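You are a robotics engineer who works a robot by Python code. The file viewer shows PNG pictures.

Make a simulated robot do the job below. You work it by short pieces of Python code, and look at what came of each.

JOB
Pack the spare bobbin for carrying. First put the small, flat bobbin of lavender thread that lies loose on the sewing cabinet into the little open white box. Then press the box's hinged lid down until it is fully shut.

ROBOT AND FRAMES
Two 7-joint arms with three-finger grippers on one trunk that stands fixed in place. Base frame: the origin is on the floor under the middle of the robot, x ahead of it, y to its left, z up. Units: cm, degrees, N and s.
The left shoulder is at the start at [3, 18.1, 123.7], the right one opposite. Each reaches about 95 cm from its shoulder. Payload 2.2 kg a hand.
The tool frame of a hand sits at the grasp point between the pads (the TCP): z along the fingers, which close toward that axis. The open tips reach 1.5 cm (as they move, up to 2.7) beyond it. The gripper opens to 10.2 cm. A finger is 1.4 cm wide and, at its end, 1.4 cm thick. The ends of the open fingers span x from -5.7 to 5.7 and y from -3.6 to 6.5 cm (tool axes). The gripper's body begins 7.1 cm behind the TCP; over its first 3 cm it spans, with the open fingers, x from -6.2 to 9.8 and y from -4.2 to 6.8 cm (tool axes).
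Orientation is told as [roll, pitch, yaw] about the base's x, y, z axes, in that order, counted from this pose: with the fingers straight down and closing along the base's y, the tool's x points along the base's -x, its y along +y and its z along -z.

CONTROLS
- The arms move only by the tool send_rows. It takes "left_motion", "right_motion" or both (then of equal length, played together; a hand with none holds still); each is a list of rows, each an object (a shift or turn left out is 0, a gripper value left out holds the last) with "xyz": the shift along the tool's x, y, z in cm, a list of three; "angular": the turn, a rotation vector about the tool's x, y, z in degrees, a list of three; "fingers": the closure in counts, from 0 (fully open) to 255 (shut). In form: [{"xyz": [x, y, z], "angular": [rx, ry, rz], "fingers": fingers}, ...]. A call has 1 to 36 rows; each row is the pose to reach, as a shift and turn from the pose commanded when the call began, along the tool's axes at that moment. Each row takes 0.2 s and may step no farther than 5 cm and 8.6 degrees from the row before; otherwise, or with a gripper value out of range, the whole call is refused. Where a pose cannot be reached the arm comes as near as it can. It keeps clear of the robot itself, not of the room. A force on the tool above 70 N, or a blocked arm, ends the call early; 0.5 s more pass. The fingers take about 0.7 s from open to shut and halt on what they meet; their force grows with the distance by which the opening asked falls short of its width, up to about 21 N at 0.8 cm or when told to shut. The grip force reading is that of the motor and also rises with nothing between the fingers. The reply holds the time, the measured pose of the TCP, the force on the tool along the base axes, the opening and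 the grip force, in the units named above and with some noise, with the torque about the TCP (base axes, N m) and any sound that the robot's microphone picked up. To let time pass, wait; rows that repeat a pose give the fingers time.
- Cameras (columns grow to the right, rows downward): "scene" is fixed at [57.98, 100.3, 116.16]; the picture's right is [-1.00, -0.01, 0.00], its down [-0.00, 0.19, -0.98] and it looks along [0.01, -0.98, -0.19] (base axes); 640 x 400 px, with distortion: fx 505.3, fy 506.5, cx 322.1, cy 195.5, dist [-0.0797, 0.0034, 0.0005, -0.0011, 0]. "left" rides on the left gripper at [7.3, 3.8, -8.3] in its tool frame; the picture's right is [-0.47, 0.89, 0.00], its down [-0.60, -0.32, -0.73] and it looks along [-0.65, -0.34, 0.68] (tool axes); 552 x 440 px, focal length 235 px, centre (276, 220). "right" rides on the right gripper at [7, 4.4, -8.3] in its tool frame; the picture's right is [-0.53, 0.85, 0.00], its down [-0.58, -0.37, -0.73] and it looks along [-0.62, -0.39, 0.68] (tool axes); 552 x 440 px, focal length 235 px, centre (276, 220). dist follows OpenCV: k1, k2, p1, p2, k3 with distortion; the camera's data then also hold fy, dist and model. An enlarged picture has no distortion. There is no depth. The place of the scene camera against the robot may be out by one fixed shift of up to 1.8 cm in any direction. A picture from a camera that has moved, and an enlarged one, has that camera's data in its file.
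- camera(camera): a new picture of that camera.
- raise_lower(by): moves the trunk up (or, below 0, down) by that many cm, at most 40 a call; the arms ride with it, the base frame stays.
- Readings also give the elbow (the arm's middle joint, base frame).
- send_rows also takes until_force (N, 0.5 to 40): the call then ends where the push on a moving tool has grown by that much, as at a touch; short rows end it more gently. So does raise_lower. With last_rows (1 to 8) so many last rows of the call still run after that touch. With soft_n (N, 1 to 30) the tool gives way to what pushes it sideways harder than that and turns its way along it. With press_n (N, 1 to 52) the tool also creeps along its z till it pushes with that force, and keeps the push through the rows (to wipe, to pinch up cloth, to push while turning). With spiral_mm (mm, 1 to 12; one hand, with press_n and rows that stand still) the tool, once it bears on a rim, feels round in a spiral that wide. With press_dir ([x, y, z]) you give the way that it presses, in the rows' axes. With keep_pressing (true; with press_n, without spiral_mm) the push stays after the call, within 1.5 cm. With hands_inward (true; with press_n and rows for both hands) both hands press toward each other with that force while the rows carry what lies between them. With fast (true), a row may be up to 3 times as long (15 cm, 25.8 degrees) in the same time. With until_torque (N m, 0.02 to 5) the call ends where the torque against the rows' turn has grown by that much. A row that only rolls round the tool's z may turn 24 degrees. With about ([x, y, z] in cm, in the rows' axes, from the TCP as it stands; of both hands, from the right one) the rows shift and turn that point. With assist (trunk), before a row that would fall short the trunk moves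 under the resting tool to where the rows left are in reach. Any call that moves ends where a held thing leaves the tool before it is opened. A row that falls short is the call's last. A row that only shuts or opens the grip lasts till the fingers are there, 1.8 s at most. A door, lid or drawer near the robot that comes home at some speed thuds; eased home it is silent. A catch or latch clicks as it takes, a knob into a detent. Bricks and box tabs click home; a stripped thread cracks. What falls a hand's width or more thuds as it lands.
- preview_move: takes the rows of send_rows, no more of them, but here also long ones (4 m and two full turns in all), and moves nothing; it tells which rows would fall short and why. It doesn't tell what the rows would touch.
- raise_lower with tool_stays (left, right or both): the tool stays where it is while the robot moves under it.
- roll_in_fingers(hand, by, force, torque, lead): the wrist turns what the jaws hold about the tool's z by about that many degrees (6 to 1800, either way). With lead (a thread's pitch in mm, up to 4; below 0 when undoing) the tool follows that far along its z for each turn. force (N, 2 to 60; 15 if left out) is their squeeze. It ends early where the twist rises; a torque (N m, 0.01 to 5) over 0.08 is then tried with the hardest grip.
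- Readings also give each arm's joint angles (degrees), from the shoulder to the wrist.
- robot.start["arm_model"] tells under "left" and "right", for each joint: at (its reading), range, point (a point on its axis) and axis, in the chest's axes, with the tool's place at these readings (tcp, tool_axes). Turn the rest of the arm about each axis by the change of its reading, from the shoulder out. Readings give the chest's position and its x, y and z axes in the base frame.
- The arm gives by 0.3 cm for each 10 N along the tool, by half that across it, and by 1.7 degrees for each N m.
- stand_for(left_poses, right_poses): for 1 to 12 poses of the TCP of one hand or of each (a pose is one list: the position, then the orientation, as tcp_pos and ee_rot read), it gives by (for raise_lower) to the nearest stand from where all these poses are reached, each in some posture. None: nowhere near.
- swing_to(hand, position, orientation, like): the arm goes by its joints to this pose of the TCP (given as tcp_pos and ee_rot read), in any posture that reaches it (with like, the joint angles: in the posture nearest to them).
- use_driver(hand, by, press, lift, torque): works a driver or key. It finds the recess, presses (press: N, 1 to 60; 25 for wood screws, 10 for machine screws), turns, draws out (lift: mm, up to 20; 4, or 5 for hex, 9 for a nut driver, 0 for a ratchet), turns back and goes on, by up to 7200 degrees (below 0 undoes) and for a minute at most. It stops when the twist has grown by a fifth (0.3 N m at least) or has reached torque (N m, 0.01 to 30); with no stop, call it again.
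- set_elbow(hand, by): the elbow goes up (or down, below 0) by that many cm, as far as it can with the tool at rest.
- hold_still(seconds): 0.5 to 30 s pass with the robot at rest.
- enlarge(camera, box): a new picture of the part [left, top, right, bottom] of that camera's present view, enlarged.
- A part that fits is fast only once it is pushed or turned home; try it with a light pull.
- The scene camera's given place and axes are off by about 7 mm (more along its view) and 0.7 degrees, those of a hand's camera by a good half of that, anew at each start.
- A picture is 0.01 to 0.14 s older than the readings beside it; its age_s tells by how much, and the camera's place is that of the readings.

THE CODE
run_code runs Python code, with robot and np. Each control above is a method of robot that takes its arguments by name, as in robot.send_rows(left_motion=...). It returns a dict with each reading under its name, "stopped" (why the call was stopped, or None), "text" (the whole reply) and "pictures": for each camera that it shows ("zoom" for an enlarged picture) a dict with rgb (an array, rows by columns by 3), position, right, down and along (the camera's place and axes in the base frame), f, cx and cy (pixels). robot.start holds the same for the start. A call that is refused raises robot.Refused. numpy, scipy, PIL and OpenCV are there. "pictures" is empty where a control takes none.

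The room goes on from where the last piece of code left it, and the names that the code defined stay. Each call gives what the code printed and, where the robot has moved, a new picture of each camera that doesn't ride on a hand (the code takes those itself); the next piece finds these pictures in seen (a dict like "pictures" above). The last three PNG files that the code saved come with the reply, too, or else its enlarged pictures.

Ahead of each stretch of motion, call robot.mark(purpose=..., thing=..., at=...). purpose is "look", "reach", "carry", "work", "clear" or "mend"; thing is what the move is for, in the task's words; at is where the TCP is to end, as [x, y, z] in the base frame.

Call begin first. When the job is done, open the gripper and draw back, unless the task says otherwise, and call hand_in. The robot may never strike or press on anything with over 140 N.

Request:
begin()

```text
The code runs in /workdir/runs/start0.
t: 0.0
left_tcp_pos: [64.13, 19.24, 106.46]
left_ee_rot: [0.0, 0.0, 0.0]
left_contact_force: [0.2, 0.2, 0.5]
left_torque: [-0.04, -0.03, 0.01]
left_gripper_width: 9.99
left_grasp_force: 0.2
left_joint angles: [-0.9, 48.2, -2.0, 78.9, -24.0, 57.5, 14.3]
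left_elbow: [33.15, 25.73, 144.96]
right_tcp_pos: [48.1, -30.41, 109.58]
right_ee_rot: [-0.1, 0.1, 0.0]
right_contact_force: [-0.2, 0.2, -0.4]
right_torque: [0.01, 0.02, 0.02]
right_gripper_width: 9.97
right_grasp_force: 0.1
right_joint angles: [10.7, 14.2, 14.9, 102.3, -27.0, 47.8, 7.5]
right_elbow: [19.93, -32.15, 153.76]
trunk travel left (down, up): [-32.2, 21.8]
chest position: [0.43, 0.04, 123.64]
chest axes: [[1.0, -0.0002, -0.0035], [0.0002, 1.0, 0.0004], [0.0035, -0.0004, 1.0]]
at 0 s; pictures: scene
```

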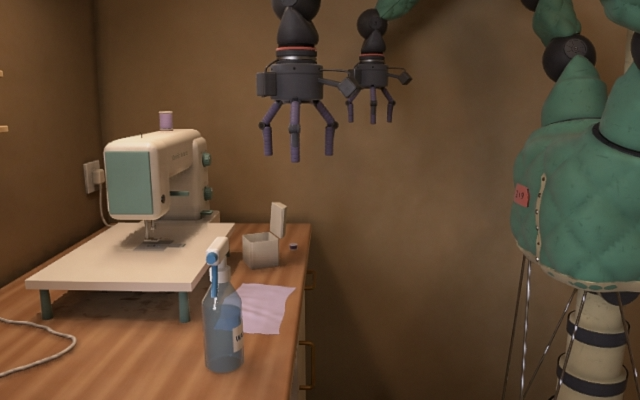

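```python
from PIL import Image
import numpy as np
print(robot.start.keys())
print(robot.start['arm_model'])
def save(p,name,scale=1):
    im=Image.fromarray(p['rgb'])
    if scale!=1: im=im.resize((int(im.width*scale),int(im.height*scale)),Image.LANCZOS)
    im.save(name)
def info(p): print({k:(np.round(v,4).tolist() if not isinstance(v,str) else v) for k,v in p.items() if k!='rgb'})
z=robot.enlarge(camera='scene',box=[220,190,330,280]); Z0=z['pictures']['zoom']; save(Z0,'z0.png'); info(Z0); print(Z0['rgb'].shape)
L0=robot.camera(camera='left')['pictures']['left']; save(L0,'l0.png',2); info(L0)
R0=robot.camera(camera='right')['pictures']['right']; save(R0,'r0.png',2); info(R0)
S0=robot.start['pictures']['scene']; info(S0)
```

```text
dict_keys(['stopped', 'text', 't', 'left_tcp_pos', 'left_ee_rot', 'left_contact_force', 'left_torque', 'left_gripper_width', 'left_grasp_force', 'left_joint angles', 'left_elbow', 'right_tcp_pos', 'right_ee_rot', 'right_contact_force', 'right_torque', 'right_gripper_width', 'right_grasp_force', 'right_joint angles', 'right_elbow', 'trunk travel left (down, up)', 'chest position', 'chest axes', 'pictures', 'arm_model'])
{'left': {'at': [-0.85, 48.17, -1.99, 78.88, -23.99, 57.48, 14.3], 'range': [[-129.0, 129.0], [-84.0, 118.0], [-26.0, 95.0], [2.0, 147.0], [-164.0, 164.0], [-115.0, 115.0], [-172.0, 172.0]], 'point': [[2.62, 12.43, -15.6], [2.57, 18.18, 0.14], [16.47, 22.27, 11.98], [32.58, 25.55, 21.72], [43.82, 24.28, 18.77], [63.1, 19.37, 6.25], [63.14, 19.37, -0.75]], 'axis': [[-0.0033, 0.3433, 0.9392], [0.0161, 0.9391, -0.3432], [0.0161, 0.9391, -0.3432], [0.0161, 0.9391, -0.3432], [-0.8202, 0.2087, 0.5326], [0.2472, 0.969, 0.0009], [-0.0059, 0.0005, 1.0]], 'slides': [False, False, False, False, False, False, False], 'tcp': [63.24, 19.36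, -16.6], 'tool_axes': [[-1.0, 0.0003, -0.0059], [0.0003, 1.0, -0.0005], [0.0059, -0.0005, -1.0]]}, 'right': {'at': [10.72, 14.25, 14.92, 102.32, -27.01, 47.78, 7.47], 'range': [[-129.0, 129.0], [-84.0, 118.0], [-26.0, 95.0], [2.0, 147.0], [-164.0, 164.0], [-115.0, 115.0], [-172.0, 172.0]], 'point': [[2.62, -12.34, -15.59], [2.57, -18.07, 0.15], [7.04, -25.09, 16.92], [19.22, -32.23, 29.79], [29.85, -32.59, 24.93], [47.2, -30.33, 9.24], [47.24, -30.33, 2.24]], 'axis': [[0.0033, 0.3425, -0.9395], [0.1849, 0.9231, 0.3372], [0.1849, 0.9231, 0.3372], [0.1849, 0.9231, 0.3372], [0.7383, 0.096, -0.6676], [-0.1298, 0.9915, -0.001], [0.0059, -0.0002, -1.0]], 'slides': [False, False, False, False, False, False, False], 'tcp': [47.34, -30.34, -13.61], 'tool_axes': [[-1.0, 0.0002, -0.0059], [0.0002, 1.0, -0.0003], [0.0059, -0.0002, -1.0]]}}
{'position': [57.98, 100.3, 116.16], 'right': [-0.9999, -0.0103, 0.0], 'down': [-0.002, 0.1901, -0.9818], 'along': [0.0101, -0.9817, -0.1901], 'f': 2222.0, 'cx': 528.1, 'cy': 24.3, 'age_s': 0.031}
(397, 640, 3)
{'position': [56.75, 23.04, 114.63], 'right': [0.4647, 0.8854, 0.0], 'down': [0.6041, -0.3171, 0.7311], 'along': [0.6474, -0.3398, -0.6823], 'f': 234.7, 'cx': 276.0, 'cy': 220.0, 'age_s': 0.045}
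{'position': [41.15, -25.95, 117.84], 'right': [0.5335, 0.8458, 0.0008], 'down': [0.5778, -0.3651, 0.7299], 'along': [0.6177, -0.389, -0.6835], 'f': 234.7, 'cx': 276.0, 'cy': 220.0, 'age_s': 0.024}
{'position': [57.98, 100.3, 116.16], 'right': [-0.9999, -0.0103, 0.0], 'down': [-0.002, 0.1901, -0.9818], 'along': [0.0101, -0.9817, -0.1901], 'f': 505.3, 'cx': 322.1, 'cy': 195.5, 'fy': 506.5, 'dist': [-0.0797, 0.0034, 0.0005, -0.0011, 0.0], 'model': 'radial', 'age_s': 0.031}
at 0 s; pictures: z0.png, l0.png, r0.png
```

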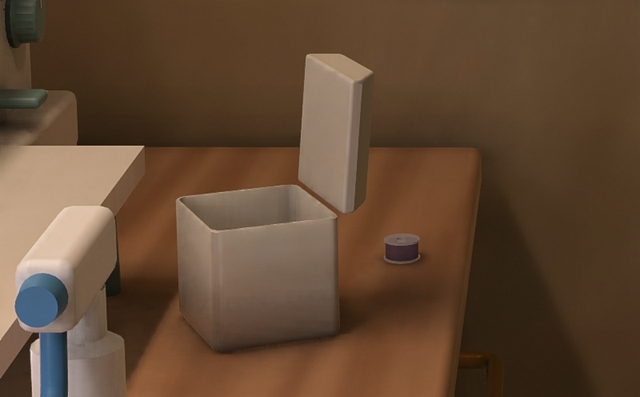

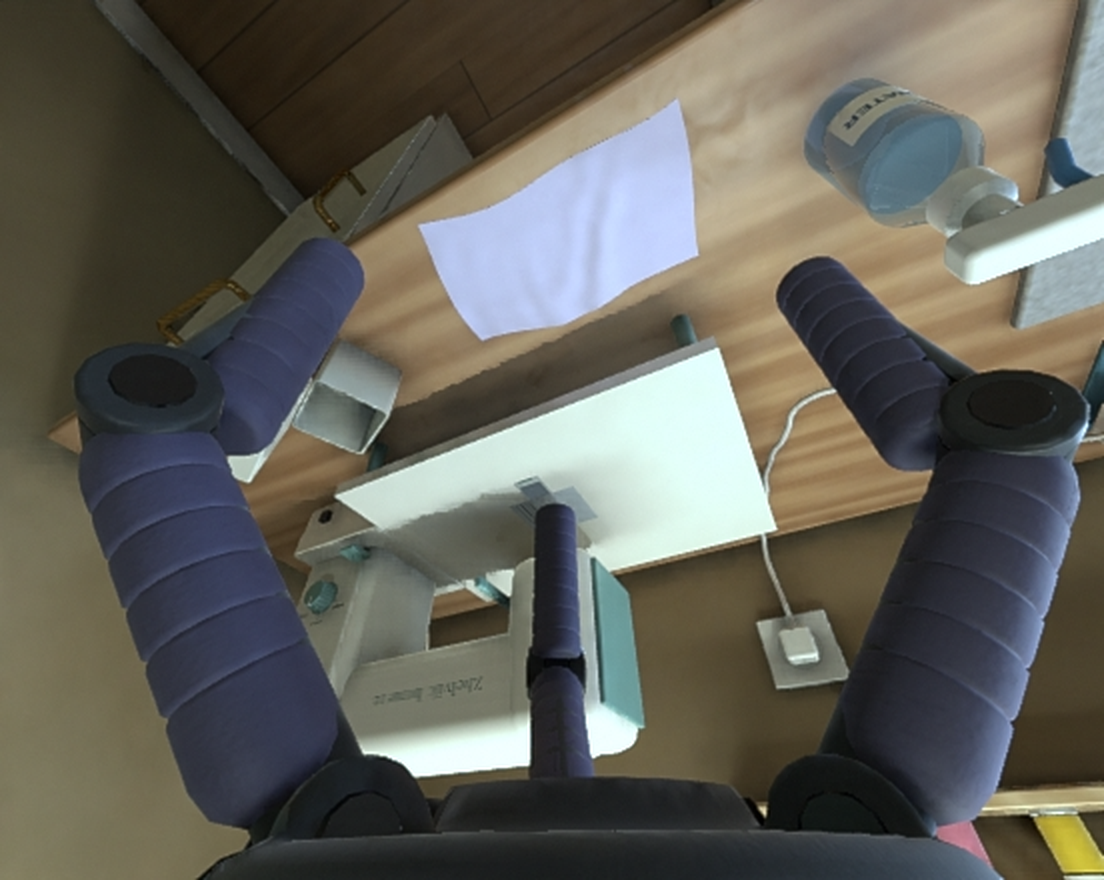

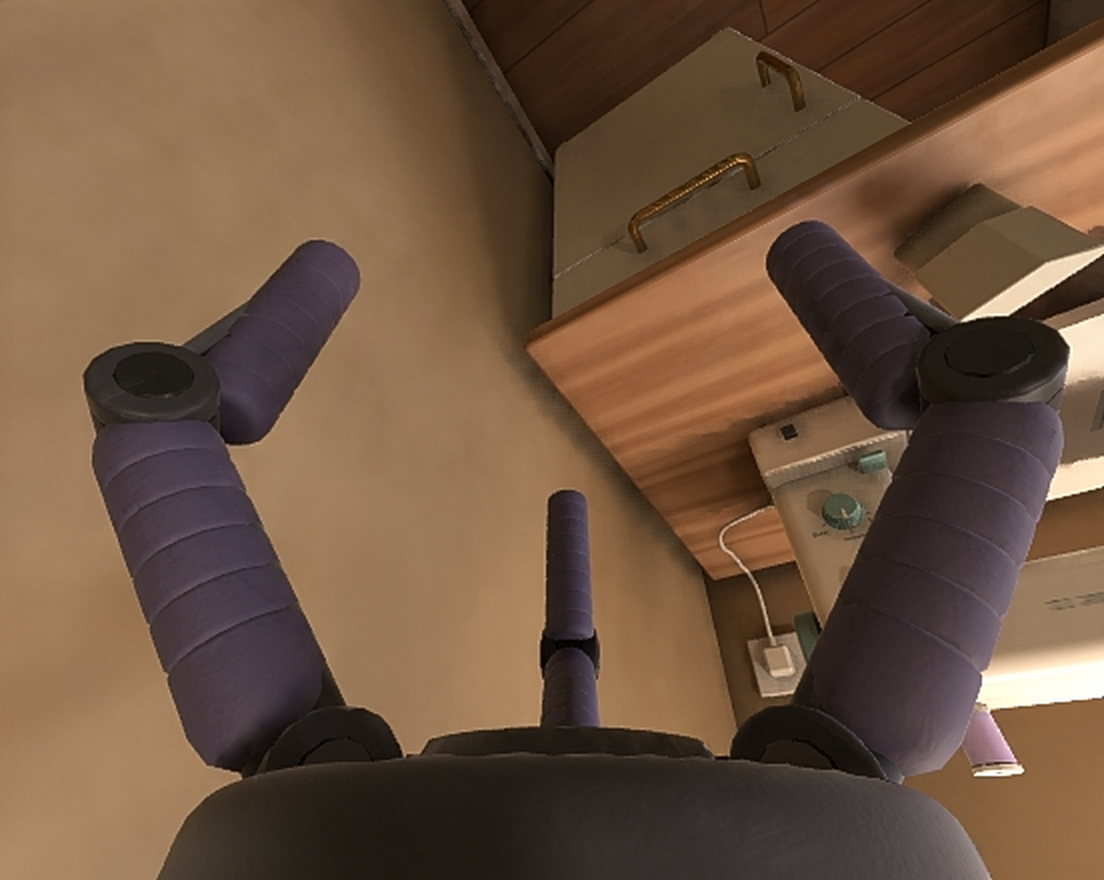

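```python
ZL=robot.enlarge(camera='left',box=[105,155,225,251])['pictures']['zoom']; save(ZL,'zl.png',2); info(ZL); print(ZL['rgb'].shape)
ZR=robot.enlarge(camera='right',box=[420,70,552,176])['pictures']['zoom']; save(ZR,'zr.png',2); info(ZR); print(ZR['rgb'].shape)
ZS=robot.enlarge(camera='scene',box=[214,198,326,272])['pictures']['zoom']; save(ZS,'zs.png',2); info(ZS); print(ZS['rgb'].shape)
```

```text
{'position': [56.75, 23.04, 114.63], 'right': [0.4647, 0.8854, 0.0], 'down': [0.6041, -0.3171, 0.7311], 'along': [0.6474, -0.3398, -0.6823], 'f': 1075.6, 'cx': 784.8, 'cy': 297.9, 'age_s': 0.045}
(440, 552, 3)
{'position': [41.15, -25.95, 117.84], 'right': [0.5335, 0.8458, 0.0008], 'down': [0.5778, -0.3651, 0.7299], 'along': [0.6177, -0.389, -0.6835], 'f': 974.1, 'cx': -593.7, 'cy': 622.6, 'age_s': 0.024}
(440, 552, 3)
{'position': [57.98, 100.3, 116.16], 'right': [-0.9999, -0.0103, 0.0], 'down': [-0.002, 0.1901, -0.9818], 'along': [0.0101, -0.9817, -0.1901], 'f': 2702.7, 'cx': 600.0, 'cy': -13.5, 'age_s': 0.031}
(397, 640, 3)
at 0 s; pictures: zl.png, zr.png, zs.png
```

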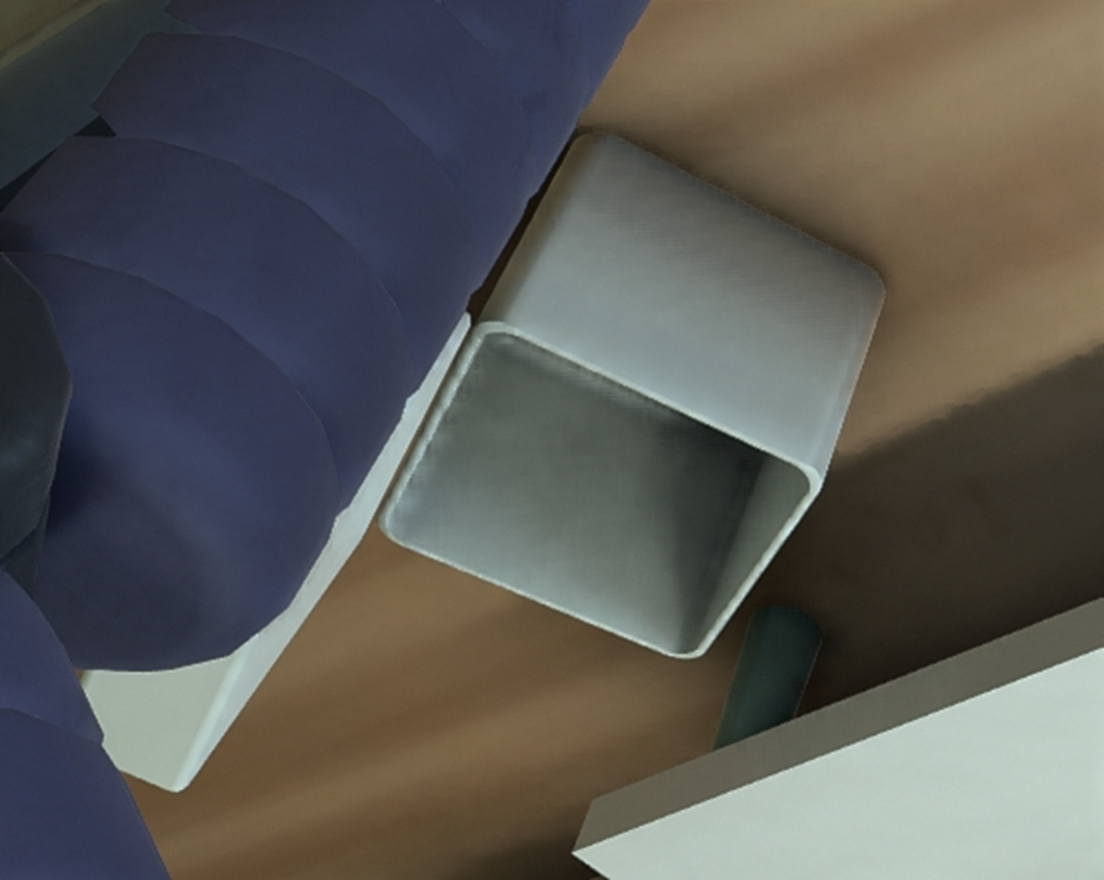

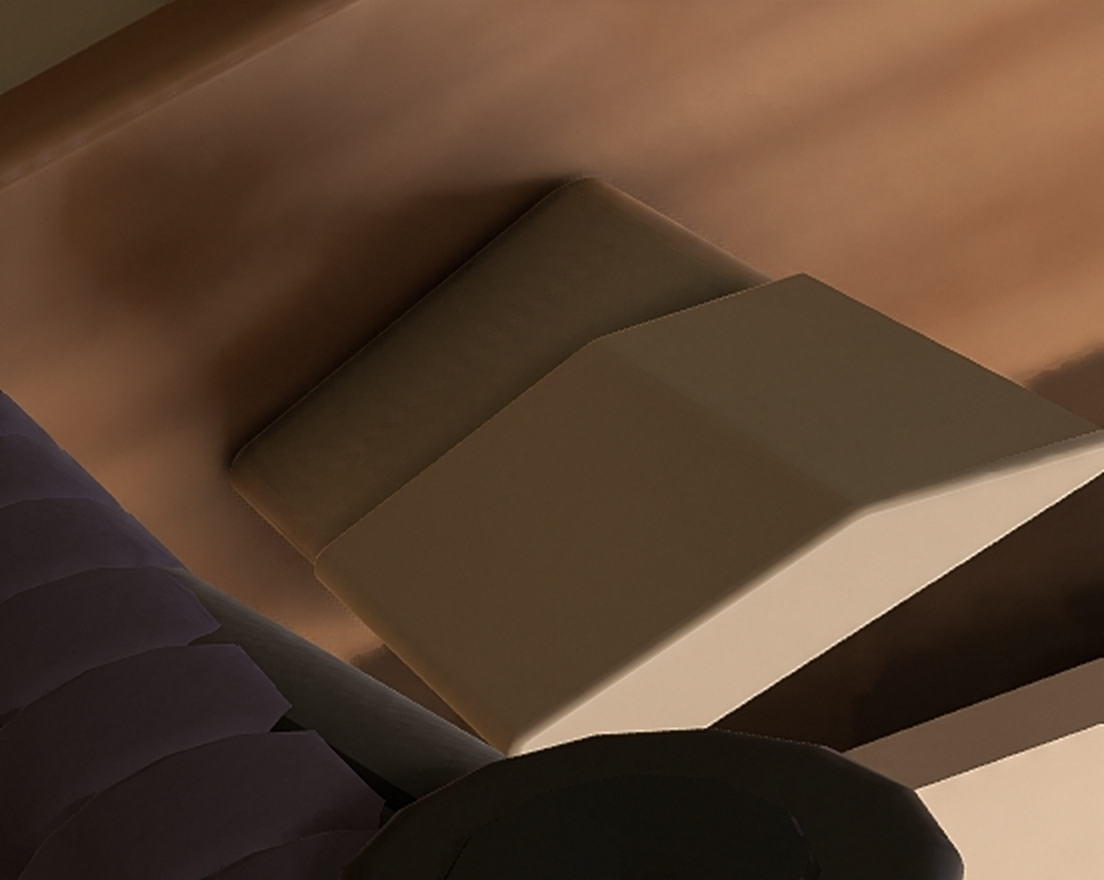

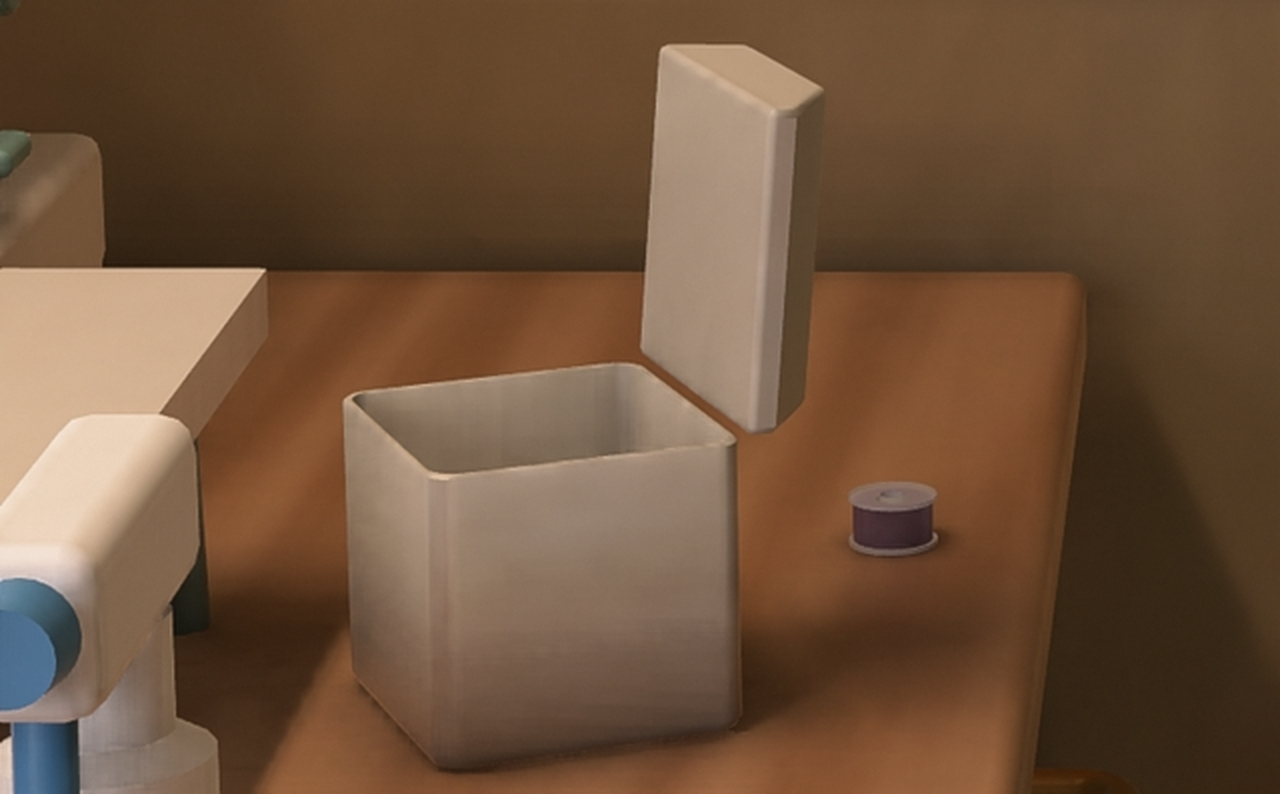

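```python
def ray(p,u,v):
    f=p['f']; fy=p.get('fy',f)
    x=(u-p['cx'])/f; y=(v-p['cy'])/fy
    if 'dist' in p:
        import cv2
        K=np.array([[f,0,p['cx']],[0,fy,p['cy']],[0,0,1]])
        x,y=cv2.undistortPoints(np.array([[[u,v]]],float),K,np.array(p['dist']))[0,0]
    d=np.array(p['right'])*x+np.array(p['down'])*y+np.array(p['along'])
    return np.array(p['position'],float), d/np.linalg.norm(d)
def tri(*rs):
    A=np.zeros((3,3));b=np.zeros(3)
    for o,d in rs:
        M=np.eye(3)-np.outer(d,d);A+=M;b+=M@o
    X=np.linalg.solve(A,b)
    return X,[round(float(np.linalg.norm(np.cross(X-o,d))),2) for o,d in rs]
def onz(r,z):
    o,d=r; return o+d*(z-o[2])/d[2]
def proj(p,X):
    d=np.array(X,float)-np.array(p['position'])
    x=d@np.array(p['right']);y=d@np.array(p['down']);z=d@np.array(p['along'])
    return np.array([p['cx']+p['f']*x/z,p['cy']+p.get('fy',p['f'])*y/z])
np.set_printoptions(precision=2,suppress=True)
s=lambda u,v: ray(ZS,u/2,v/2); l=lambda u,v: ray(ZL,u/2,v/2); r=lambda u,v: ray(ZR,u/2,v/2)
print('A',tri(s(437,478),l(823,475)))
print('B',tri(s(738,442),l(486,318)))
print('C',tri(s(634,361),l(376,533)))
print('D',tri(s(342,394),l(696,665)))
print('A0',tri(s(442,773),l(888,272)))
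print('B0',tri(s(744,726),l(590,122)),tri(s(744,726),r(588,172)),tri(l(590,122),r(588,172)))
print('lid far top inner',tri(s(662,45),l(180,795)))
print('lid near top outer',tri(s(824,90),r(862,512)))
print('lid near bottom outer',tri(s(805,400),r(595,340)))
print('lid far top outer',tri(s(745,44),r(510,755)))
print('lid near bottom inner',tri(s(760,434),r(803,273)))
print('table corner',tri(s(1082,273),ray(R0,527/2,345/2)),tri(ray(L0,48/2,437/2),ray(R0,527/2,345/2)))
print('plate corner',tri(s(266,268),l(572,853)))
```

```text
A (array([74.09, -1.32, 86.52]), [0.2, 0.2])
B (array([68.53, -3.72, 86.59]), [0.29, 0.29])
C (array([71.21, -9.39, 86.73]), [0.26, 0.26])
D (array([76.86, -7.  , 86.63]), [0.17, 0.17])
A0 (array([74.23, -1.66, 80.34]), [0.21, 0.21])
B0 (array([68.61, -4.05, 80.55]), [0.35, 0.35]) (array([68.5 , -5.6 , 79.94]), [0.08, 0.08]) (array([69.33, -5.17, 79.17]), [0.15, 0.15])
lid far top inner (array([70.38, -9.1 , 93.54]), [0.17, 0.17])
lid near top outer (array([66.81, -8.98, 92.44]), [0.11, 0.11])
lid near bottom outer (array([67.32, -8.64, 85.95]), [0.03, 0.03])
lid far top outer (array([ 68.78, -13.05,  92.52]), [0.17, 0.17])
lid near bottom inner (array([67.94, -5.89, 85.94]), [0.12, 0.12])
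table corner (array([ 62.6 , -42.27,  80.21]), [0.06, 0.06]) (array([ 63.75, -42.96,  79.1 ]), [0.52, 0.52])
plate corner (array([ 79.26, -12.26,  87.93]), [0.09, 0.09])
at 0 s; pictures: none, as the robot has not moved
```

```python
ZG=robot.enlarge(camera='scene',box=[210,40,410,165])['pictures']['zoom']; save(ZG,'zg.png',2); info(ZG)
ZG2=robot.enlarge(camera='scene',box=[315,45,445,128])['pictures']['zoom']; save(ZG2,'zg2.png',2); info(ZG2)
ZB=robot.enlarge(camera='scene',box=[268,230,318,261])['pictures']['zoom']; save(ZB,'zb.png',2); info(ZB)
```

```text
{'position': [57.98, 100.3, 116.16], 'right': [-0.9999, -0.0103, 0.0], 'down': [-0.002, 0.1901, -0.9818], 'along': [0.0101, -0.9817, -0.1901], 'f': 1585.0, 'cx': 358.1, 'cy': 492.2, 'age_s': 0.031}
{'position': [57.98, 100.3, 116.16], 'right': [-0.9999, -0.0103, 0.0], 'down': [-0.002, 0.1901, -0.9818], 'along': [0.0101, -0.9817, -0.1901], 'f': 2367.7, 'cx': 44.7, 'cy': 712.6, 'age_s': 0.031}
{'position': [57.98, 100.3, 116.16], 'right': [-0.9999, -0.0103, 0.0], 'down': [-0.002, 0.1901, -0.9818], 'along': [0.0101, -0.9817, -0.1901], 'f': 6448.4, 'cx': 692.0, 'cy': -438.9, 'age_s': 0.031}
at 0 s; pictures: zg.png, zg2.png, zb.png
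```

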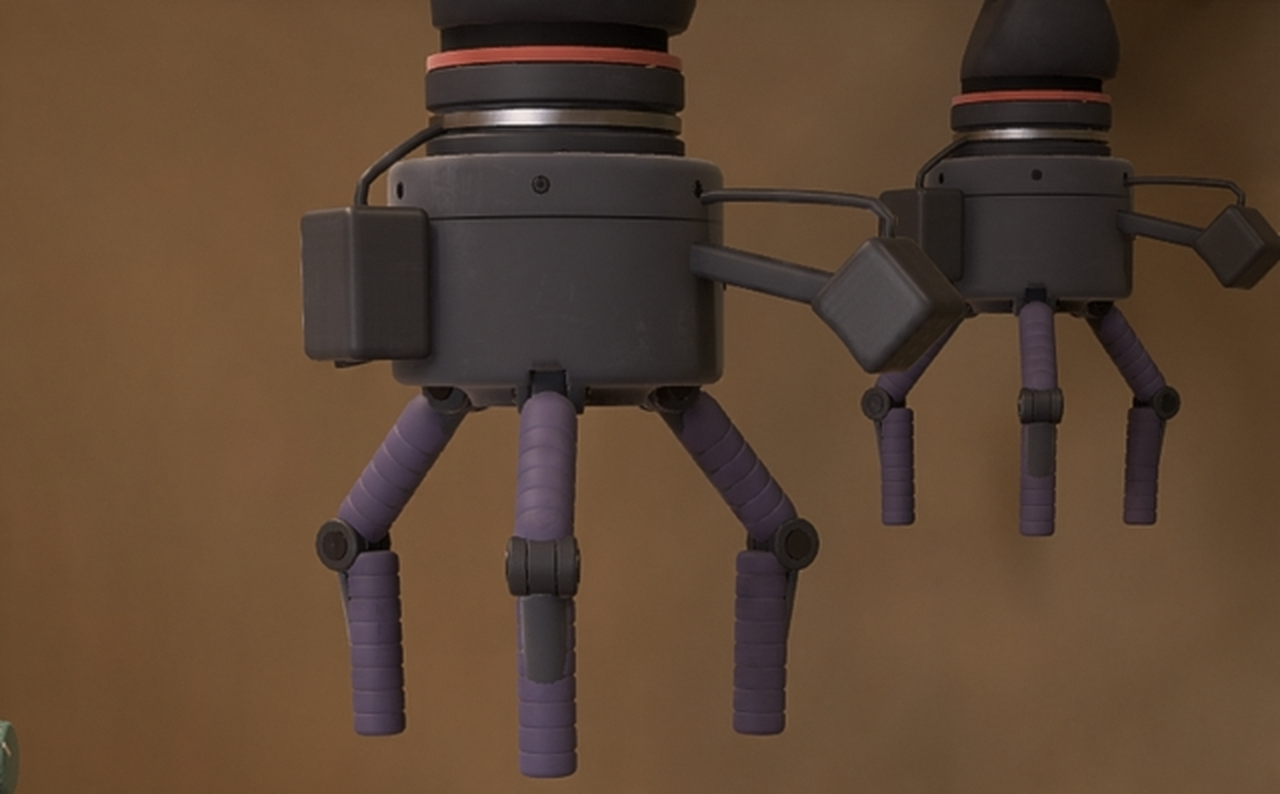

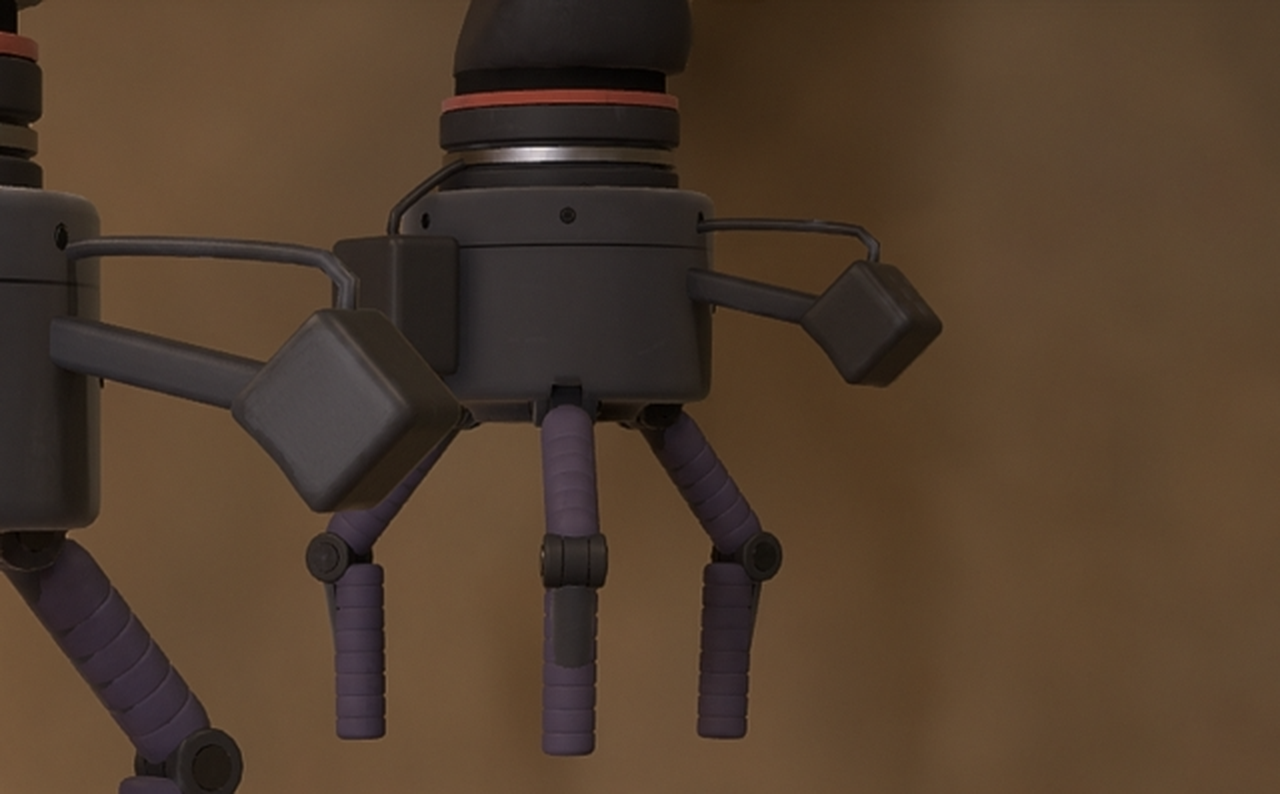

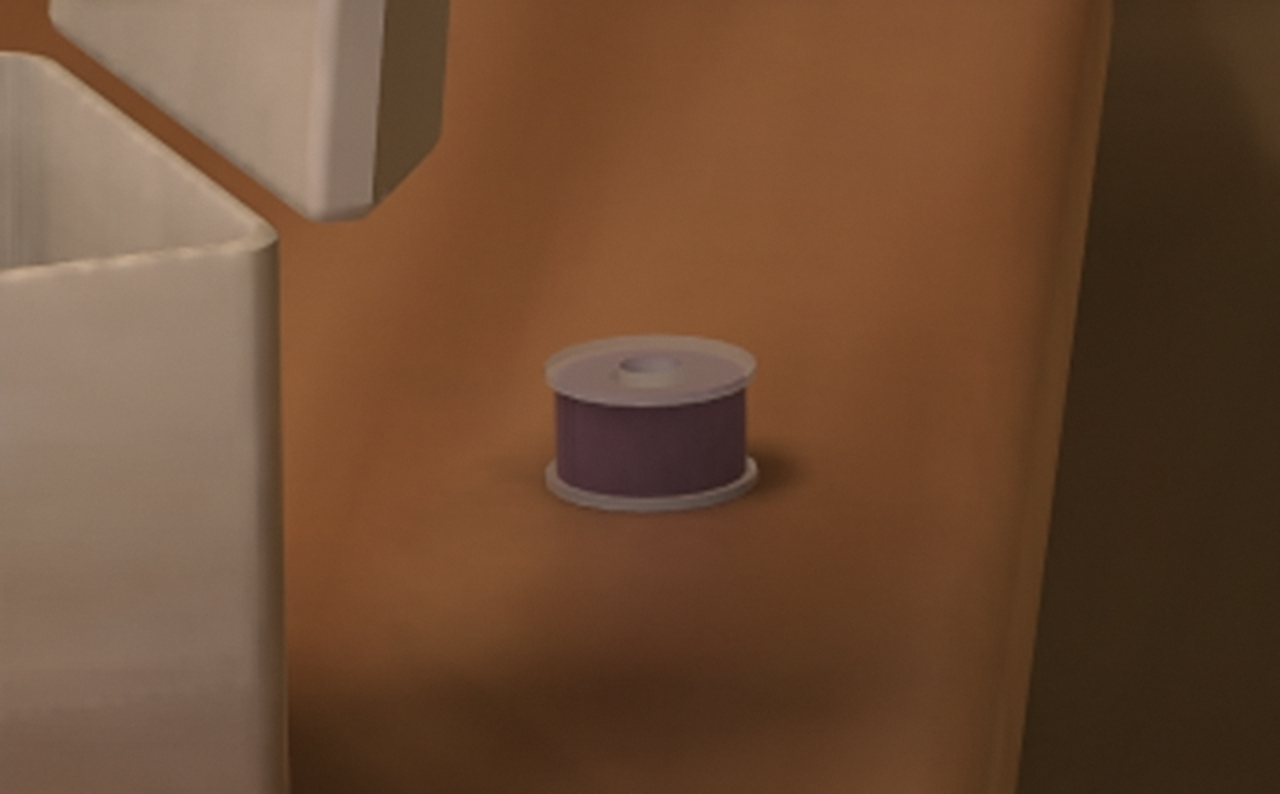

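```python
from scipy.spatial.transform import Rotation as Rot
from scipy.optimize import least_squares
R_0=np.diag([-1.,1,-1])
def Rtool(rpy): return Rot.from_euler('xyz',rpy,degrees=True).as_matrix()@R_0
def corr(p,c):
    # c: rotvec(deg, camera axes), shift (cm, camera axes)
    M=np.array([p['right'],p['down'],p['along']]).T
    U,_,Vt=np.linalg.svd(M); M=U@Vt
    M2=M@Rot.from_rotvec(np.radians(c[:3])).as_matrix()
    q=dict(p); q['right'],q['down'],q['along']=M2.T; q['position']=np.array(p['position'])+M@c[3:6]
    return q
st=robot.start
def tips(pos,rpy,rad=5.7,z=1.55):
    R=Rtool(rpy)
    return [np.array(pos)+R@np.array([rad*np.cos(a),rad*np.sin(a),z]) for a in np.radians([90,210,330])]
TL=tips(st['left_tcp_pos'],st['left_ee_rot']); TR=tips(st['right_tcp_pos'],st['right_ee_rot'])
for T,P in ((TL,ZG),(TR,ZG2),(TL,L0),(TR,R0)): print([proj(P,t)*2 for t in T])
def boxpts(b):
    cx,cy,z0,yaw,a,w,h=b
    e1=np.array([np.cos(np.radians(yaw)),np.sin(np.radians(yaw)),0]); e2=np.array([-e1[1],e1[0],0]); c=np.array([cx,cy,z0])
    d={}
    for n,(i,j) in dict(A=(1,1),B=(-1,1),C=(-1,-1),D=(1,-1)).items():
        d[n+'0']=c+i*a/2*e1+j*w/2*e2; d[n]=d[n+'0']+[0,0,h]
    return d
obs=[('s',ZS,'A',437,480),('s',ZS,'B',742,442),('s',ZS,'C',634,360),('s',ZS,'D',340,394),('s',ZS,'A0',442,776),('s',ZS,'B0',748,729),('s',ZS,'D0',349,672),
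('l',ZL,'A',828,474),('l',ZL,'B',484,313),('l',ZL,'C',374,535),('l',ZL,'D',696,667),('l',ZL,'A0',892,269),('l',ZL,'B0',588,118),
('r',ZR,'B0',586,168),('r',ZR,'C0',222,466),
('s',ZS,'T',1084,272),('r',R0,'T',527,345),('l',L0,'T',48,437),('s',ZS,'P',266,268),('l',ZL,'P',572,853)]
fixed=[('s',ZG,TL[0],549,772),('s',ZG,TL[1],380,731),('s',ZG,TL[2],759,730),('s',ZG2,TR[0],568,751),('s',ZG2,TR[1],360,736),('s',ZG2,TR[2],722,735)]
def res(x):
    C=dict(s=x[0:6],l=x[6:12],r=x[12:18]); P=boxpts(x[18:25]); P['T']=np.array([x[25],x[26],x[20]]); P['P']=x[27:30]
    out=[]
    for c,p,n,u,v in obs: out+=list((proj(corr(p,C[c]),P[n])-[u/2,v/2])/p['f']/((0.001 if c=='s' else 0.002)*(2 if n=='T' else 1)))
    for c,p,X,u,v in fixed: out+=list((proj(corr(p,C[c]),X)-[u/2,v/2])/p['f']/0.001)
    out+=list(C['s'][:3]/0.5)+list(C['s'][3:]/1.0)
    for c in 'lr': out+=list(C[c][:3]/0.35)+list(C[c][3:]/0.3)
    return np.array(out)
x0=np.r_[np.zeros(18),72.6,-5.5,80,24,6.1,6.3,6.2,62.6,-42,79,-12,88]
sol=least_squares(res,x0); x=sol.x
print(x[:6],x[6:12],x[12:18],x[18:25],x[25:]); print(sol.fun)
CS=x[:6]; CL=x[6:12]; CR=x[12:18]; BOX=x[18:25]
p=corr(ZB,CS)
b0=onz(ray(p,652/2,477/2),x[20]); print('bobbin',b0, 'dia',212/2/ZB['f']*((b0-p['position'])@p['along']), 'h',109/2/ZB['f']*((b0-p['position'])@p['along'])/0.96)
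```

```text
[array([492.62, 847.38]), array([333.33, 799.79]), array([703.1 , 800.32])]
[array([515.35, 824.44]), array([315.13, 804.07]), array([668.08, 803.69])]
[array([774.91, 298.25]), array([547.42, 507.99]), array([339.01, 282.18])]
[array([763.68, 279.17]), array([556.08, 505.95]), array([329.11, 295.53])]
[-0.02  0.12  0.02 -1.57  1.71  1.08] [ 0.21  0.03  0.4   0.28 -0.18  0.21] [-0.19 -0.07 -0.31 -0.09  0.05  0.17] [73.92 -6.89 78.27 25.02  6.42  6.87  6.1 ] [ 63.97 -43.4   80.81 -14.34  85.62]
[-0.32 -0.35  0.48 -0.25  0.08 -0.09 -0.09 -0.17  0.29 -0.19  0.26  0.34
 -0.12  0.51 -0.25 -0.36  0.01  0.63  0.4  -0.24 -0.19 -0.89  0.42  0.88
  0.26  0.03 -0.02 -0.52 -0.32  0.39 -0.28 -0.14  0.64  0.56 -0.73 -0.27
 -0.2  -0.18 -0.07 -0.21 -0.02 -0.03  0.36  0.07 -0.98  0.5   0.29  0.06
  0.72 -0.14 -0.59 -0.03 -0.05  0.24  0.04 -1.57  1.71  1.08  0.6   0.09
  1.16  0.94 -0.62  0.7  -0.53 -0.2  -0.87 -0.3   0.18  0.57]
bobbin [ 67.48 -18.29  78.27] dia 2.015767322174446 h 1.0795923649617463
at 0 s; pictures: none, as the robot has not moved
```

```python
from scipy.spatial.transform import Slerp
from scipy.interpolate import CubicSpline, PchipInterpolator
print('bobbin in R0',proj(corr(R0,CR),b0)*2,'in L0',proj(corr(L0,CL),b0)*2)
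Sc=corr(S0,CS); Rc=corr(R0,CR); Lc=corr(L0,CL)
print('knob low',tri(ray(Rc,843/2,513/2),ray(Lc,320/2,598/2)))
print('base corner',tri(ray(Rc,750/2,435/2),ray(Lc,300/2,545/2)))
print('plate near corner',tri(ray(Sc,192,284),ray(Lc,718/2,347/2)))
cmd={'p':np.array(st['right_tcp_pos']),'R':Rtool([0,0,0]),'f':0}
def rows_from(poses):
    out=[]
    for p,R,f in poses:
        d={'xyz':(cmd['R'].T@(np.array(p)-cmd['p'])).tolist(),'angular':np.degrees(Rot.from_matrix(cmd['R'].T@R).as_rotvec()).tolist()}
        if f is not None: d['fingers']=int(round(f))
        out.append(d)
    return out
def path(way,n,R=None,f=None,fspan=(0,1),rspan=(0,1)):
    P=np.array([cmd['p']]+[np.array(w,float) for w in way])
    sN=np.r_[0,np.cumsum(np.linalg.norm(np.diff(P,axis=0),axis=1))]; sN/=sN[-1]
    sp=PchipInterpolator(sN,P)
    R=cmd['R'] if R is None else R
    sl=Slerp([0,1],Rot.from_matrix([cmd['R'],R]))
    out=[]
    for i in range(1,n+1):
        t=i/n; u=t*t*(3-2*t)
        ff=None if f is None else cmd['f']+(f-cmd['f'])*np.clip((u-fspan[0])/(fspan[1]-fspan[0]),0,1)
        out.append((sp(u),sl(np.clip((u-rspan[0])/(rspan[1]-rspan[0]),0,1)).as_matrix(),ff))
    return out
def show(o):
    print({k:o[k] for k in ['t','stopped','right_tcp_pos','right_ee_rot','right_contact_force','right_torque','right_gripper_width','right_grasp_force','right_joint angles'] if k in o})
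    ex={k:v for k,v in o.items() if k not in st}
    if ex: print(ex)
def go(poses,**kw):
    o=robot.send_rows(right_motion=rows_from(poses),**kw)
    if o['stopped'] is None: cmd['p']=np.array(poses[-1][0]); cmd['R']=poses[-1][1]
    else: cmd['p']=np.array(o['right_tcp_pos']); cmd['R']=Rtool(o['right_ee_rot'])
    if poses[-1][2] is not None: cmd['f']=poses[-1][2]
    show(o); return o
RG=Rtool([0,0,-5])
P1=path([[67.4,-18.6,89.5]],14,R=RG,f=135,fspan=(0,0.7))
print(robot.preview_move(right_motion=rows_from(P1+[([67.5,-18.3,81],RG,None),([67.5,-18.3,96],RG,None),([74.4,-6.7,96],RG,None),([74.4,-6.7,83],RG,None)]))['text'])
print(robot.stand_for(right_poses=[[67.5,-18.3,81,0,0,-5],[74.4,-6.7,83,0,0,-5],[74.4,-6.7,96,0,0,-5],[77,-6,88,0,0,-5]])['text'])
```

```text
bobbin in R0 [794.69 246.26] in L0 [222.98 373.91]
knob low (array([ 88.89, -22.51,  91.51]), [0.09, 0.09])
base corner (array([ 86.44, -27.83,  82.65]), [1.7, 1.7])
plate near corner (array([80.8 , 24.62, 85.57]), [0.12, 0.12])
right hand would fall short: row 18 (row 18: the arm is stretched; short by 8.6 cm and 0.0 degrees; the last pose is in reach with the trunk moved by -10.0 cm; with assist the robot looks for a place from which the rows are in reach)
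by: None
at 0 s; pictures: scene
```

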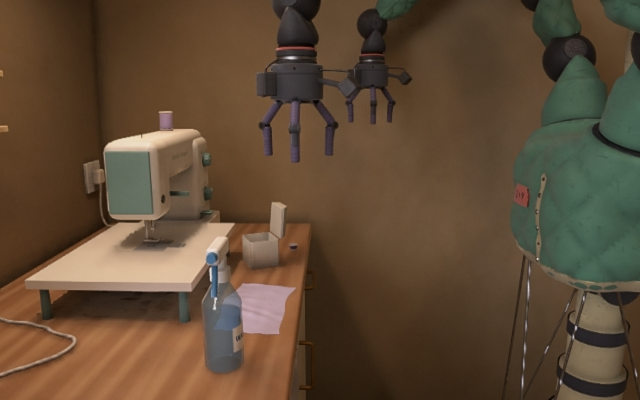

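```python
for pose in [[67.5,-18.3,81,0,0,-5],[74.4,-6.7,83,0,0,-5],[73.9,-6.9,83,0,0,-5],[74.4,-6.7,83,0,-3,-5],[74.4,-6.7,83,0,-6,-5],[74.4,-6.7,83,0,-10,-5],[74.4,-6.7,96,0,-6,-5],[74.4,-6.7,96,0,-12,-5],[76,-6,88,0,-10,-5],[76,-6,88,0,-15,-5]]:
    print(pose,robot.stand_for(right_poses=[pose])['text'])
print('spray head back',tri(ray(Sc,222,238),ray(Lc,955/2,258/2)))
print('bottle base',onz(ray(Sc,224,362),78.3))
```

```text
[67.5, -18.3, 81, 0, 0, -5] by: -20.0
[74.4, -6.7, 83, 0, 0, -5] by: None
[73.9, -6.9, 83, 0, 0, -5] by: None
[74.4, -6.7, 83, 0, -3, -5] by: None
[74.4, -6.7, 83, 0, -6, -5] by: None
[74.4, -6.7, 83, 0, -10, -5] by: -10.0
[74.4, -6.7, 96, 0, -6, -5] by: None
[74.4, -6.7, 96, 0, -12, -5] by: 0.0
[76, -6, 88, 0, -10, -5] by: None
[76, -6, 88, 0, -15, -5] by: -10.0
spray head back (array([73.32, 34.1 , 95.49]), [0.36, 0.36])
bottle base [73.73 35.76 78.3 ]
at 0 s; pictures: scene
```

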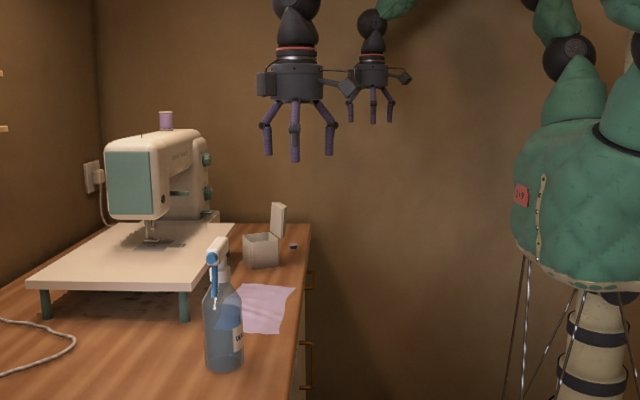

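```python
for xx in [73,74,74.5,75,75.5,76,78]:
    print(xx,robot.preview_move(right_motion=rows_from([([67.5,-18.3,101],RG,None),([xx,-6.7,101],RG,None)]))['text'])
cZS=corr(ZS,CS); cZL=corr(ZL,CL); cZR=corr(ZR,CR)
s=lambda u,v: ray(cZS,u/2,v/2); l=lambda u,v: ray(cZL,u/2,v/2); r=lambda u,v: ray(cZR,u/2,v/2)
def boxframe(b):
    a=np.radians(b[3]); return np.array(b[:3]),np.array([[np.cos(a),-np.sin(a),0],[np.sin(a),np.cos(a),0],[0,0,1]])
BO,BR=boxframe(BOX)
def tb(t): return BR.T@(t[0]-BO),t[1]
print('lid far top inner',tb(tri(s(662,45),l(180,795))))
print('lid near top outer',tb(tri(s(824,90),r(862,512))))
print('lid near bottom outer',tb(tri(s(805,400),r(595,340))))
print('lid far top outer',tb(tri(s(745,44),r(510,755))))
print('lid near bottom mid',tb(tri(s(778,428),r(803,273))))
print('lid near top mid',tb(tri(s(797,112),r(1110,430))))
print('lid near bottom inner',tb(tri(s(752,434),l(470,313))))
```

```text
73 every row is in reach
74 every row is in reach
74.5 every row is in reach
75 every row is in reach
75.5 right hand would fall short: row 2 (row 2: the arm is stretched; short by 0.9 cm and 0.0 degrees; no clear posture reaches the last pose from here; it does with the tool turned by [19.0, -23.0, 0.0] degrees about the base axes; with assist the robot looks for a place from which the rows are in reach)
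76 right hand would fall short: row 2 (row 2: the arm is stretched; short by 1.5 cm and 0.0 degrees; no clear posture reaches the last pose from here; it does with the tool turned by [19.0, -23.0, 0.0] degrees about the base axes; with assist the robot looks for a place from which the rows are in reach)
78 right hand would fall short: row 2 (row 2: the arm is stretched; short by 4.0 cm and 0.0 degrees; no clear posture reaches the last pose from here; it does with the tool turned by [19.0, -23.0, 0.0] degrees about the base axes; with assist the robot looks for a place from which the rows are in reach)
lid far top inner (array([-4.02, -3.63, 12.82]), [0.01, 0.01])
lid near top outer (array([-5.87,  1.15, 12.61]), [0.01, 0.01])
lid near bottom outer (array([-5.4 ,  1.14,  6.09]), [0.05, 0.05])
lid far top outer (array([-5.86, -3.58, 12.68]), [0.0, 0.0])
lid near bottom mid (array([-3.94,  3.46,  6.27]), [0.03, 0.03])
lid near top mid (array([-4.46,  3.49, 12.71]), [0.06, 0.06])
lid near bottom inner (array([-3.4 ,  3.43,  6.2 ]), [0.03, 0.03])
at 0 s; pictures: scene
```

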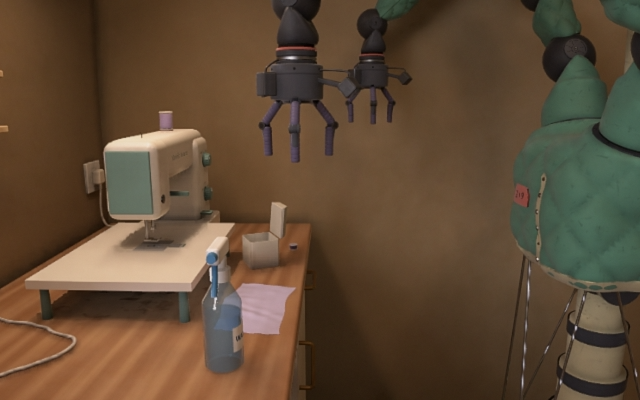

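```python
from scipy.optimize import minimize
def hand_spheres(w):
    pad=w/2; kr=pad+1.55; L=5.1; zb=-7.35
    kz=zb+np.sqrt(L*L-(kr-3.1)**2); zt=kz+4.95
    S=[]
    for a in np.radians([90,210,330]):
        e=np.array([np.cos(a),np.sin(a),0]); t=np.array([-e[1],e[0],0]); Z=np.array([0,0,1.])
        for z in np.linspace(zt-0.25,kz+0.3,14):
            for b in np.radians(np.arange(0,360,45)):
                S.append(np.r_[e*(pad+0.7)+0.48*(np.cos(b)*e+np.sin(b)*t)+Z*z,0.25])
        for u in np.linspace(0,1,5): S.append(np.r_[e*(pad+1.0+0.35*u)+Z*(zt-2.3-1.9*u),0.42])
        for q in (-0.45,0,0.45): S.append(np.r_[e*kr+t*q+Z*kz,0.7])
        for u in np.linspace(0.1,1,8): S.append(np.r_[e*(kr+(3.1-kr)*u)+Z*(kz+(zb-kz)*u),0.72])
    for a in np.radians(np.arange(0,360,8)):
        for rr,z in ((4.0,-7.5),(3.3,-7.4),(2.5,-7.4),(4.0,-8.2),(4.0,-9),(4.0,-10)): S.append([rr*np.cos(a),rr*np.sin(a),z,0.27])
    a=np.radians(150); e=np.array([np.cos(a),np.sin(a),0]); t=np.array([-e[1],e[0],0])
    for rr in (4.5,5.3,6.0):
        for q in (-1.4,-0.7,0,0.7,1.4): S.append(np.r_[e*rr+t*q+[0,0,-8.5],0.45])
    a=np.radians(32); e=np.array([np.cos(a),np.sin(a),0])
    S.append(np.r_[e*9.2+[0,0,-9.3],2.0])
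    return np.array(S),zt
def sdbox(P,c,h):
    q=np.abs(P-c)-h; return np.linalg.norm(np.maximum(q,0),axis=1)+np.minimum(q.max(1),0)
def clear(p,R,S,ang=95.3):
    W=S[:,:3]@R.T+p; P=(W-BO)@BR; a,w,h=BOX[4]/2,BOX[5]/2,BOX[6]
    d2=sdbox(P[:,:2],np.zeros(2),np.array([a-0.5,w-0.5]))-0.42; d2=np.abs(d2)-0.08
    dz=P[:,2]-h; dw=np.hypot(np.maximum(d2,0),np.maximum(dz,0))+np.minimum(np.maximum(d2,dz),0)
    t=np.radians(ang); Q=P-[-3.4,0,h+0.1]
    Q=np.c_[Q[:,0]*np.cos(t)+Q[:,2]*np.sin(t),Q[:,1],-Q[:,0]*np.sin(t)+Q[:,2]*np.cos(t)]
    dl=sdbox(Q,np.array([3.35,0,0.96]),np.array([3.3,3.55,0.96]))
    dp=sdbox(W,np.array([95.8,5,85]),np.array([15,19.5,0.7]))
    return (dw-S[:,3]).min(),(dl-S[:,3]).min(),(dp-S[:,3]).min()
SH=np.array([3.0,-18.05])
def wdist(p,R): return np.linalg.norm((p-22.85*R[:,2])[:2]-SH)
S,zt=hand_spheres(2.5); print(zt,hand_spheres(10)[1])
rng=np.random.default_rng(0)
for tipz in (80.4,81.0,81.6,82.2):
    best=[]
    for yaw0 in (-65,-35,-5,25,55):
        def mk(v):
            R=Rot.from_rotvec(np.radians([v[2],v[3],0])).as_matrix()@Rtool([0,0,v[4]]); return np.array([v[0],v[1],tipz])-zt*R[:,2],R
        def cost(v):
            p,R=mk(v); return -min(clear(p,R,S))+2*max(0,wdist(p,R)-71.7)
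        o=minimize(cost,[73.9,-6.9,0,-3,yaw0],method='Nelder-Mead',options=dict(maxfev=700,initial_simplex=np.array([73.9,-6.9,0,-3,yaw0])+np.r_[np.zeros((1,5)),np.diag([.4,.4,-4,-3,10])]))
        p,R=mk(o.x); print(tipz,o.x,np.array(clear(p,R,S)),round(wdist(p,R),2))
```

```text
2.6911688245431424 1.3559952076646749
80.4 [  74.76   -7.68   -8.29   -3.26 -107.62] [0.22 0.22 2.82] 71.7
80.4 [74.9  -6.69 -1.24 -2.69 -3.15] [0.34 0.33 2.84] 71.7
80.4 [75.06 -7.   -2.08 -3.06 -3.22] [0.34 0.34 2.72] 71.7
80.4 [75.08 -6.92 -1.39 -3.02 -4.67] [0.33 0.33 2.73] 71.7
80.4 [74.76 -7.68 -8.29 -3.26 12.38] [0.22 0.22 2.82] 71.7
81.0 [  74.73   -6.95   -6.7    -3.22 -131.32] [0.44 0.44 3.29] 71.7
81.0 [74.85 -6.9  -6.99 -3.56 -4.96] [0.53 0.53 3.05] 71.7
81.0 [74.85 -6.9  -6.46 -3.46 -5.54] [0.51 0.51 3.05] 71.7
81.0 [74.97 -6.86 -2.41 -2.98 -4.93] [0.41 0.41 2.86] 71.7
81.0 [ 74.73  -6.95  -6.7   -3.22 -11.32] [0.44 0.44 3.29] 71.7
81.6 [ 73.3   -6.66  -0.48   1.02 -58.71] [0.5  0.5  4.15] 71.7
81.6 [74.63 -6.83 -5.77 -2.85 -2.64] [0.62 0.62 3.26] 71.7
81.6 [74.6  -6.85 -7.16 -3.06 -7.26] [0.64 0.64 3.42] 71.7
81.6 [73.82 -6.97 -2.92 -0.44 39.52] [0.46 0.45 3.57] 71.7
81.6 [73.3  -6.66 -0.48  1.02 61.29] [0.5  0.5  4.15] 71.7
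82.2 [ 73.51  -7.19  -4.69   0.02 -66.04] [0.79 0.81 4.05] 71.7
82.2 [ 73.49  -7.23  -6.25  -0.33 -64.35] [0.78 0.78 4.11] 71.65
82.2 [74.55 -6.78 -5.97 -2.73 -4.87] [0.75 0.75 3.58] 71.7
82.2 [73.53 -7.17 -2.65  0.32 54.78] [0.8  0.8  4.03] 71.69
82.2 [73.51 -7.19 -4.69  0.02 53.96] [0.79 0.81 4.05] 71.7
at 0 s; pictures: none, as the robot has not moved
```

```python
robot.mark(purpose='reach',thing='bobbin of lavender thread',at=[67.5,-18.3,81.2])
o=robot.raise_lower(by=-16,tool_stays='left'); print(o['text'])
R1=robot.camera(camera='right')['pictures']['right']; save(R1,'r1.png',2); info(R1)
```

```text
t: 2.9
left_tcp_pos: [63.95, 19.33, 106.62]
left_ee_rot: [0.0, 0.0, 0.0]
left_contact_force: [-0.1, 0.8, 0.7]
left_torque: [-0.01, -0.01, -0.01]
left_gripper_width: 9.99
left_grasp_force: 0.0
left_joint angles: [-6.0, 44.8, -11.6, 72.7, -20.5, 77.0, 11.1]
left_elbow: [29.52, 24.88, 134.05]
right_tcp_pos: [48.21, -30.36, 93.68]
right_ee_rot: [0.0, 0.1, 0.0]
right_contact_force: [-1.0, 0.4, 0.2]
right_torque: [0.03, 0.0, -0.03]
right_gripper_width: 9.97
right_grasp_force: 0.0
right_joint angles: [10.7, 14.1, 15.2, 101.9, -26.9, 48.0, 7.4]
right_elbow: [19.87, -32.38, 137.4]
trunk travel left (down, up): [-16.2, 37.8]
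chest position: [0.38, 0.03, 107.67]
chest axes: [[1.0, 0.0, -0.0035], [0.0, 1.0, 0.0005], [0.0035, -0.0005, 1.0]]
{'position': [41.14, -25.97, 101.93], 'right': [0.535, 0.8449, -0.0014], 'down': [0.5771, -0.3642, 0.7309], 'along': [0.617, -0.3918, -0.6825], 'f': 234.7, 'cx': 276.0, 'cy': 220.0, 'age_s': 0.035}
at 3 s; pictures: scene, r1.png
```

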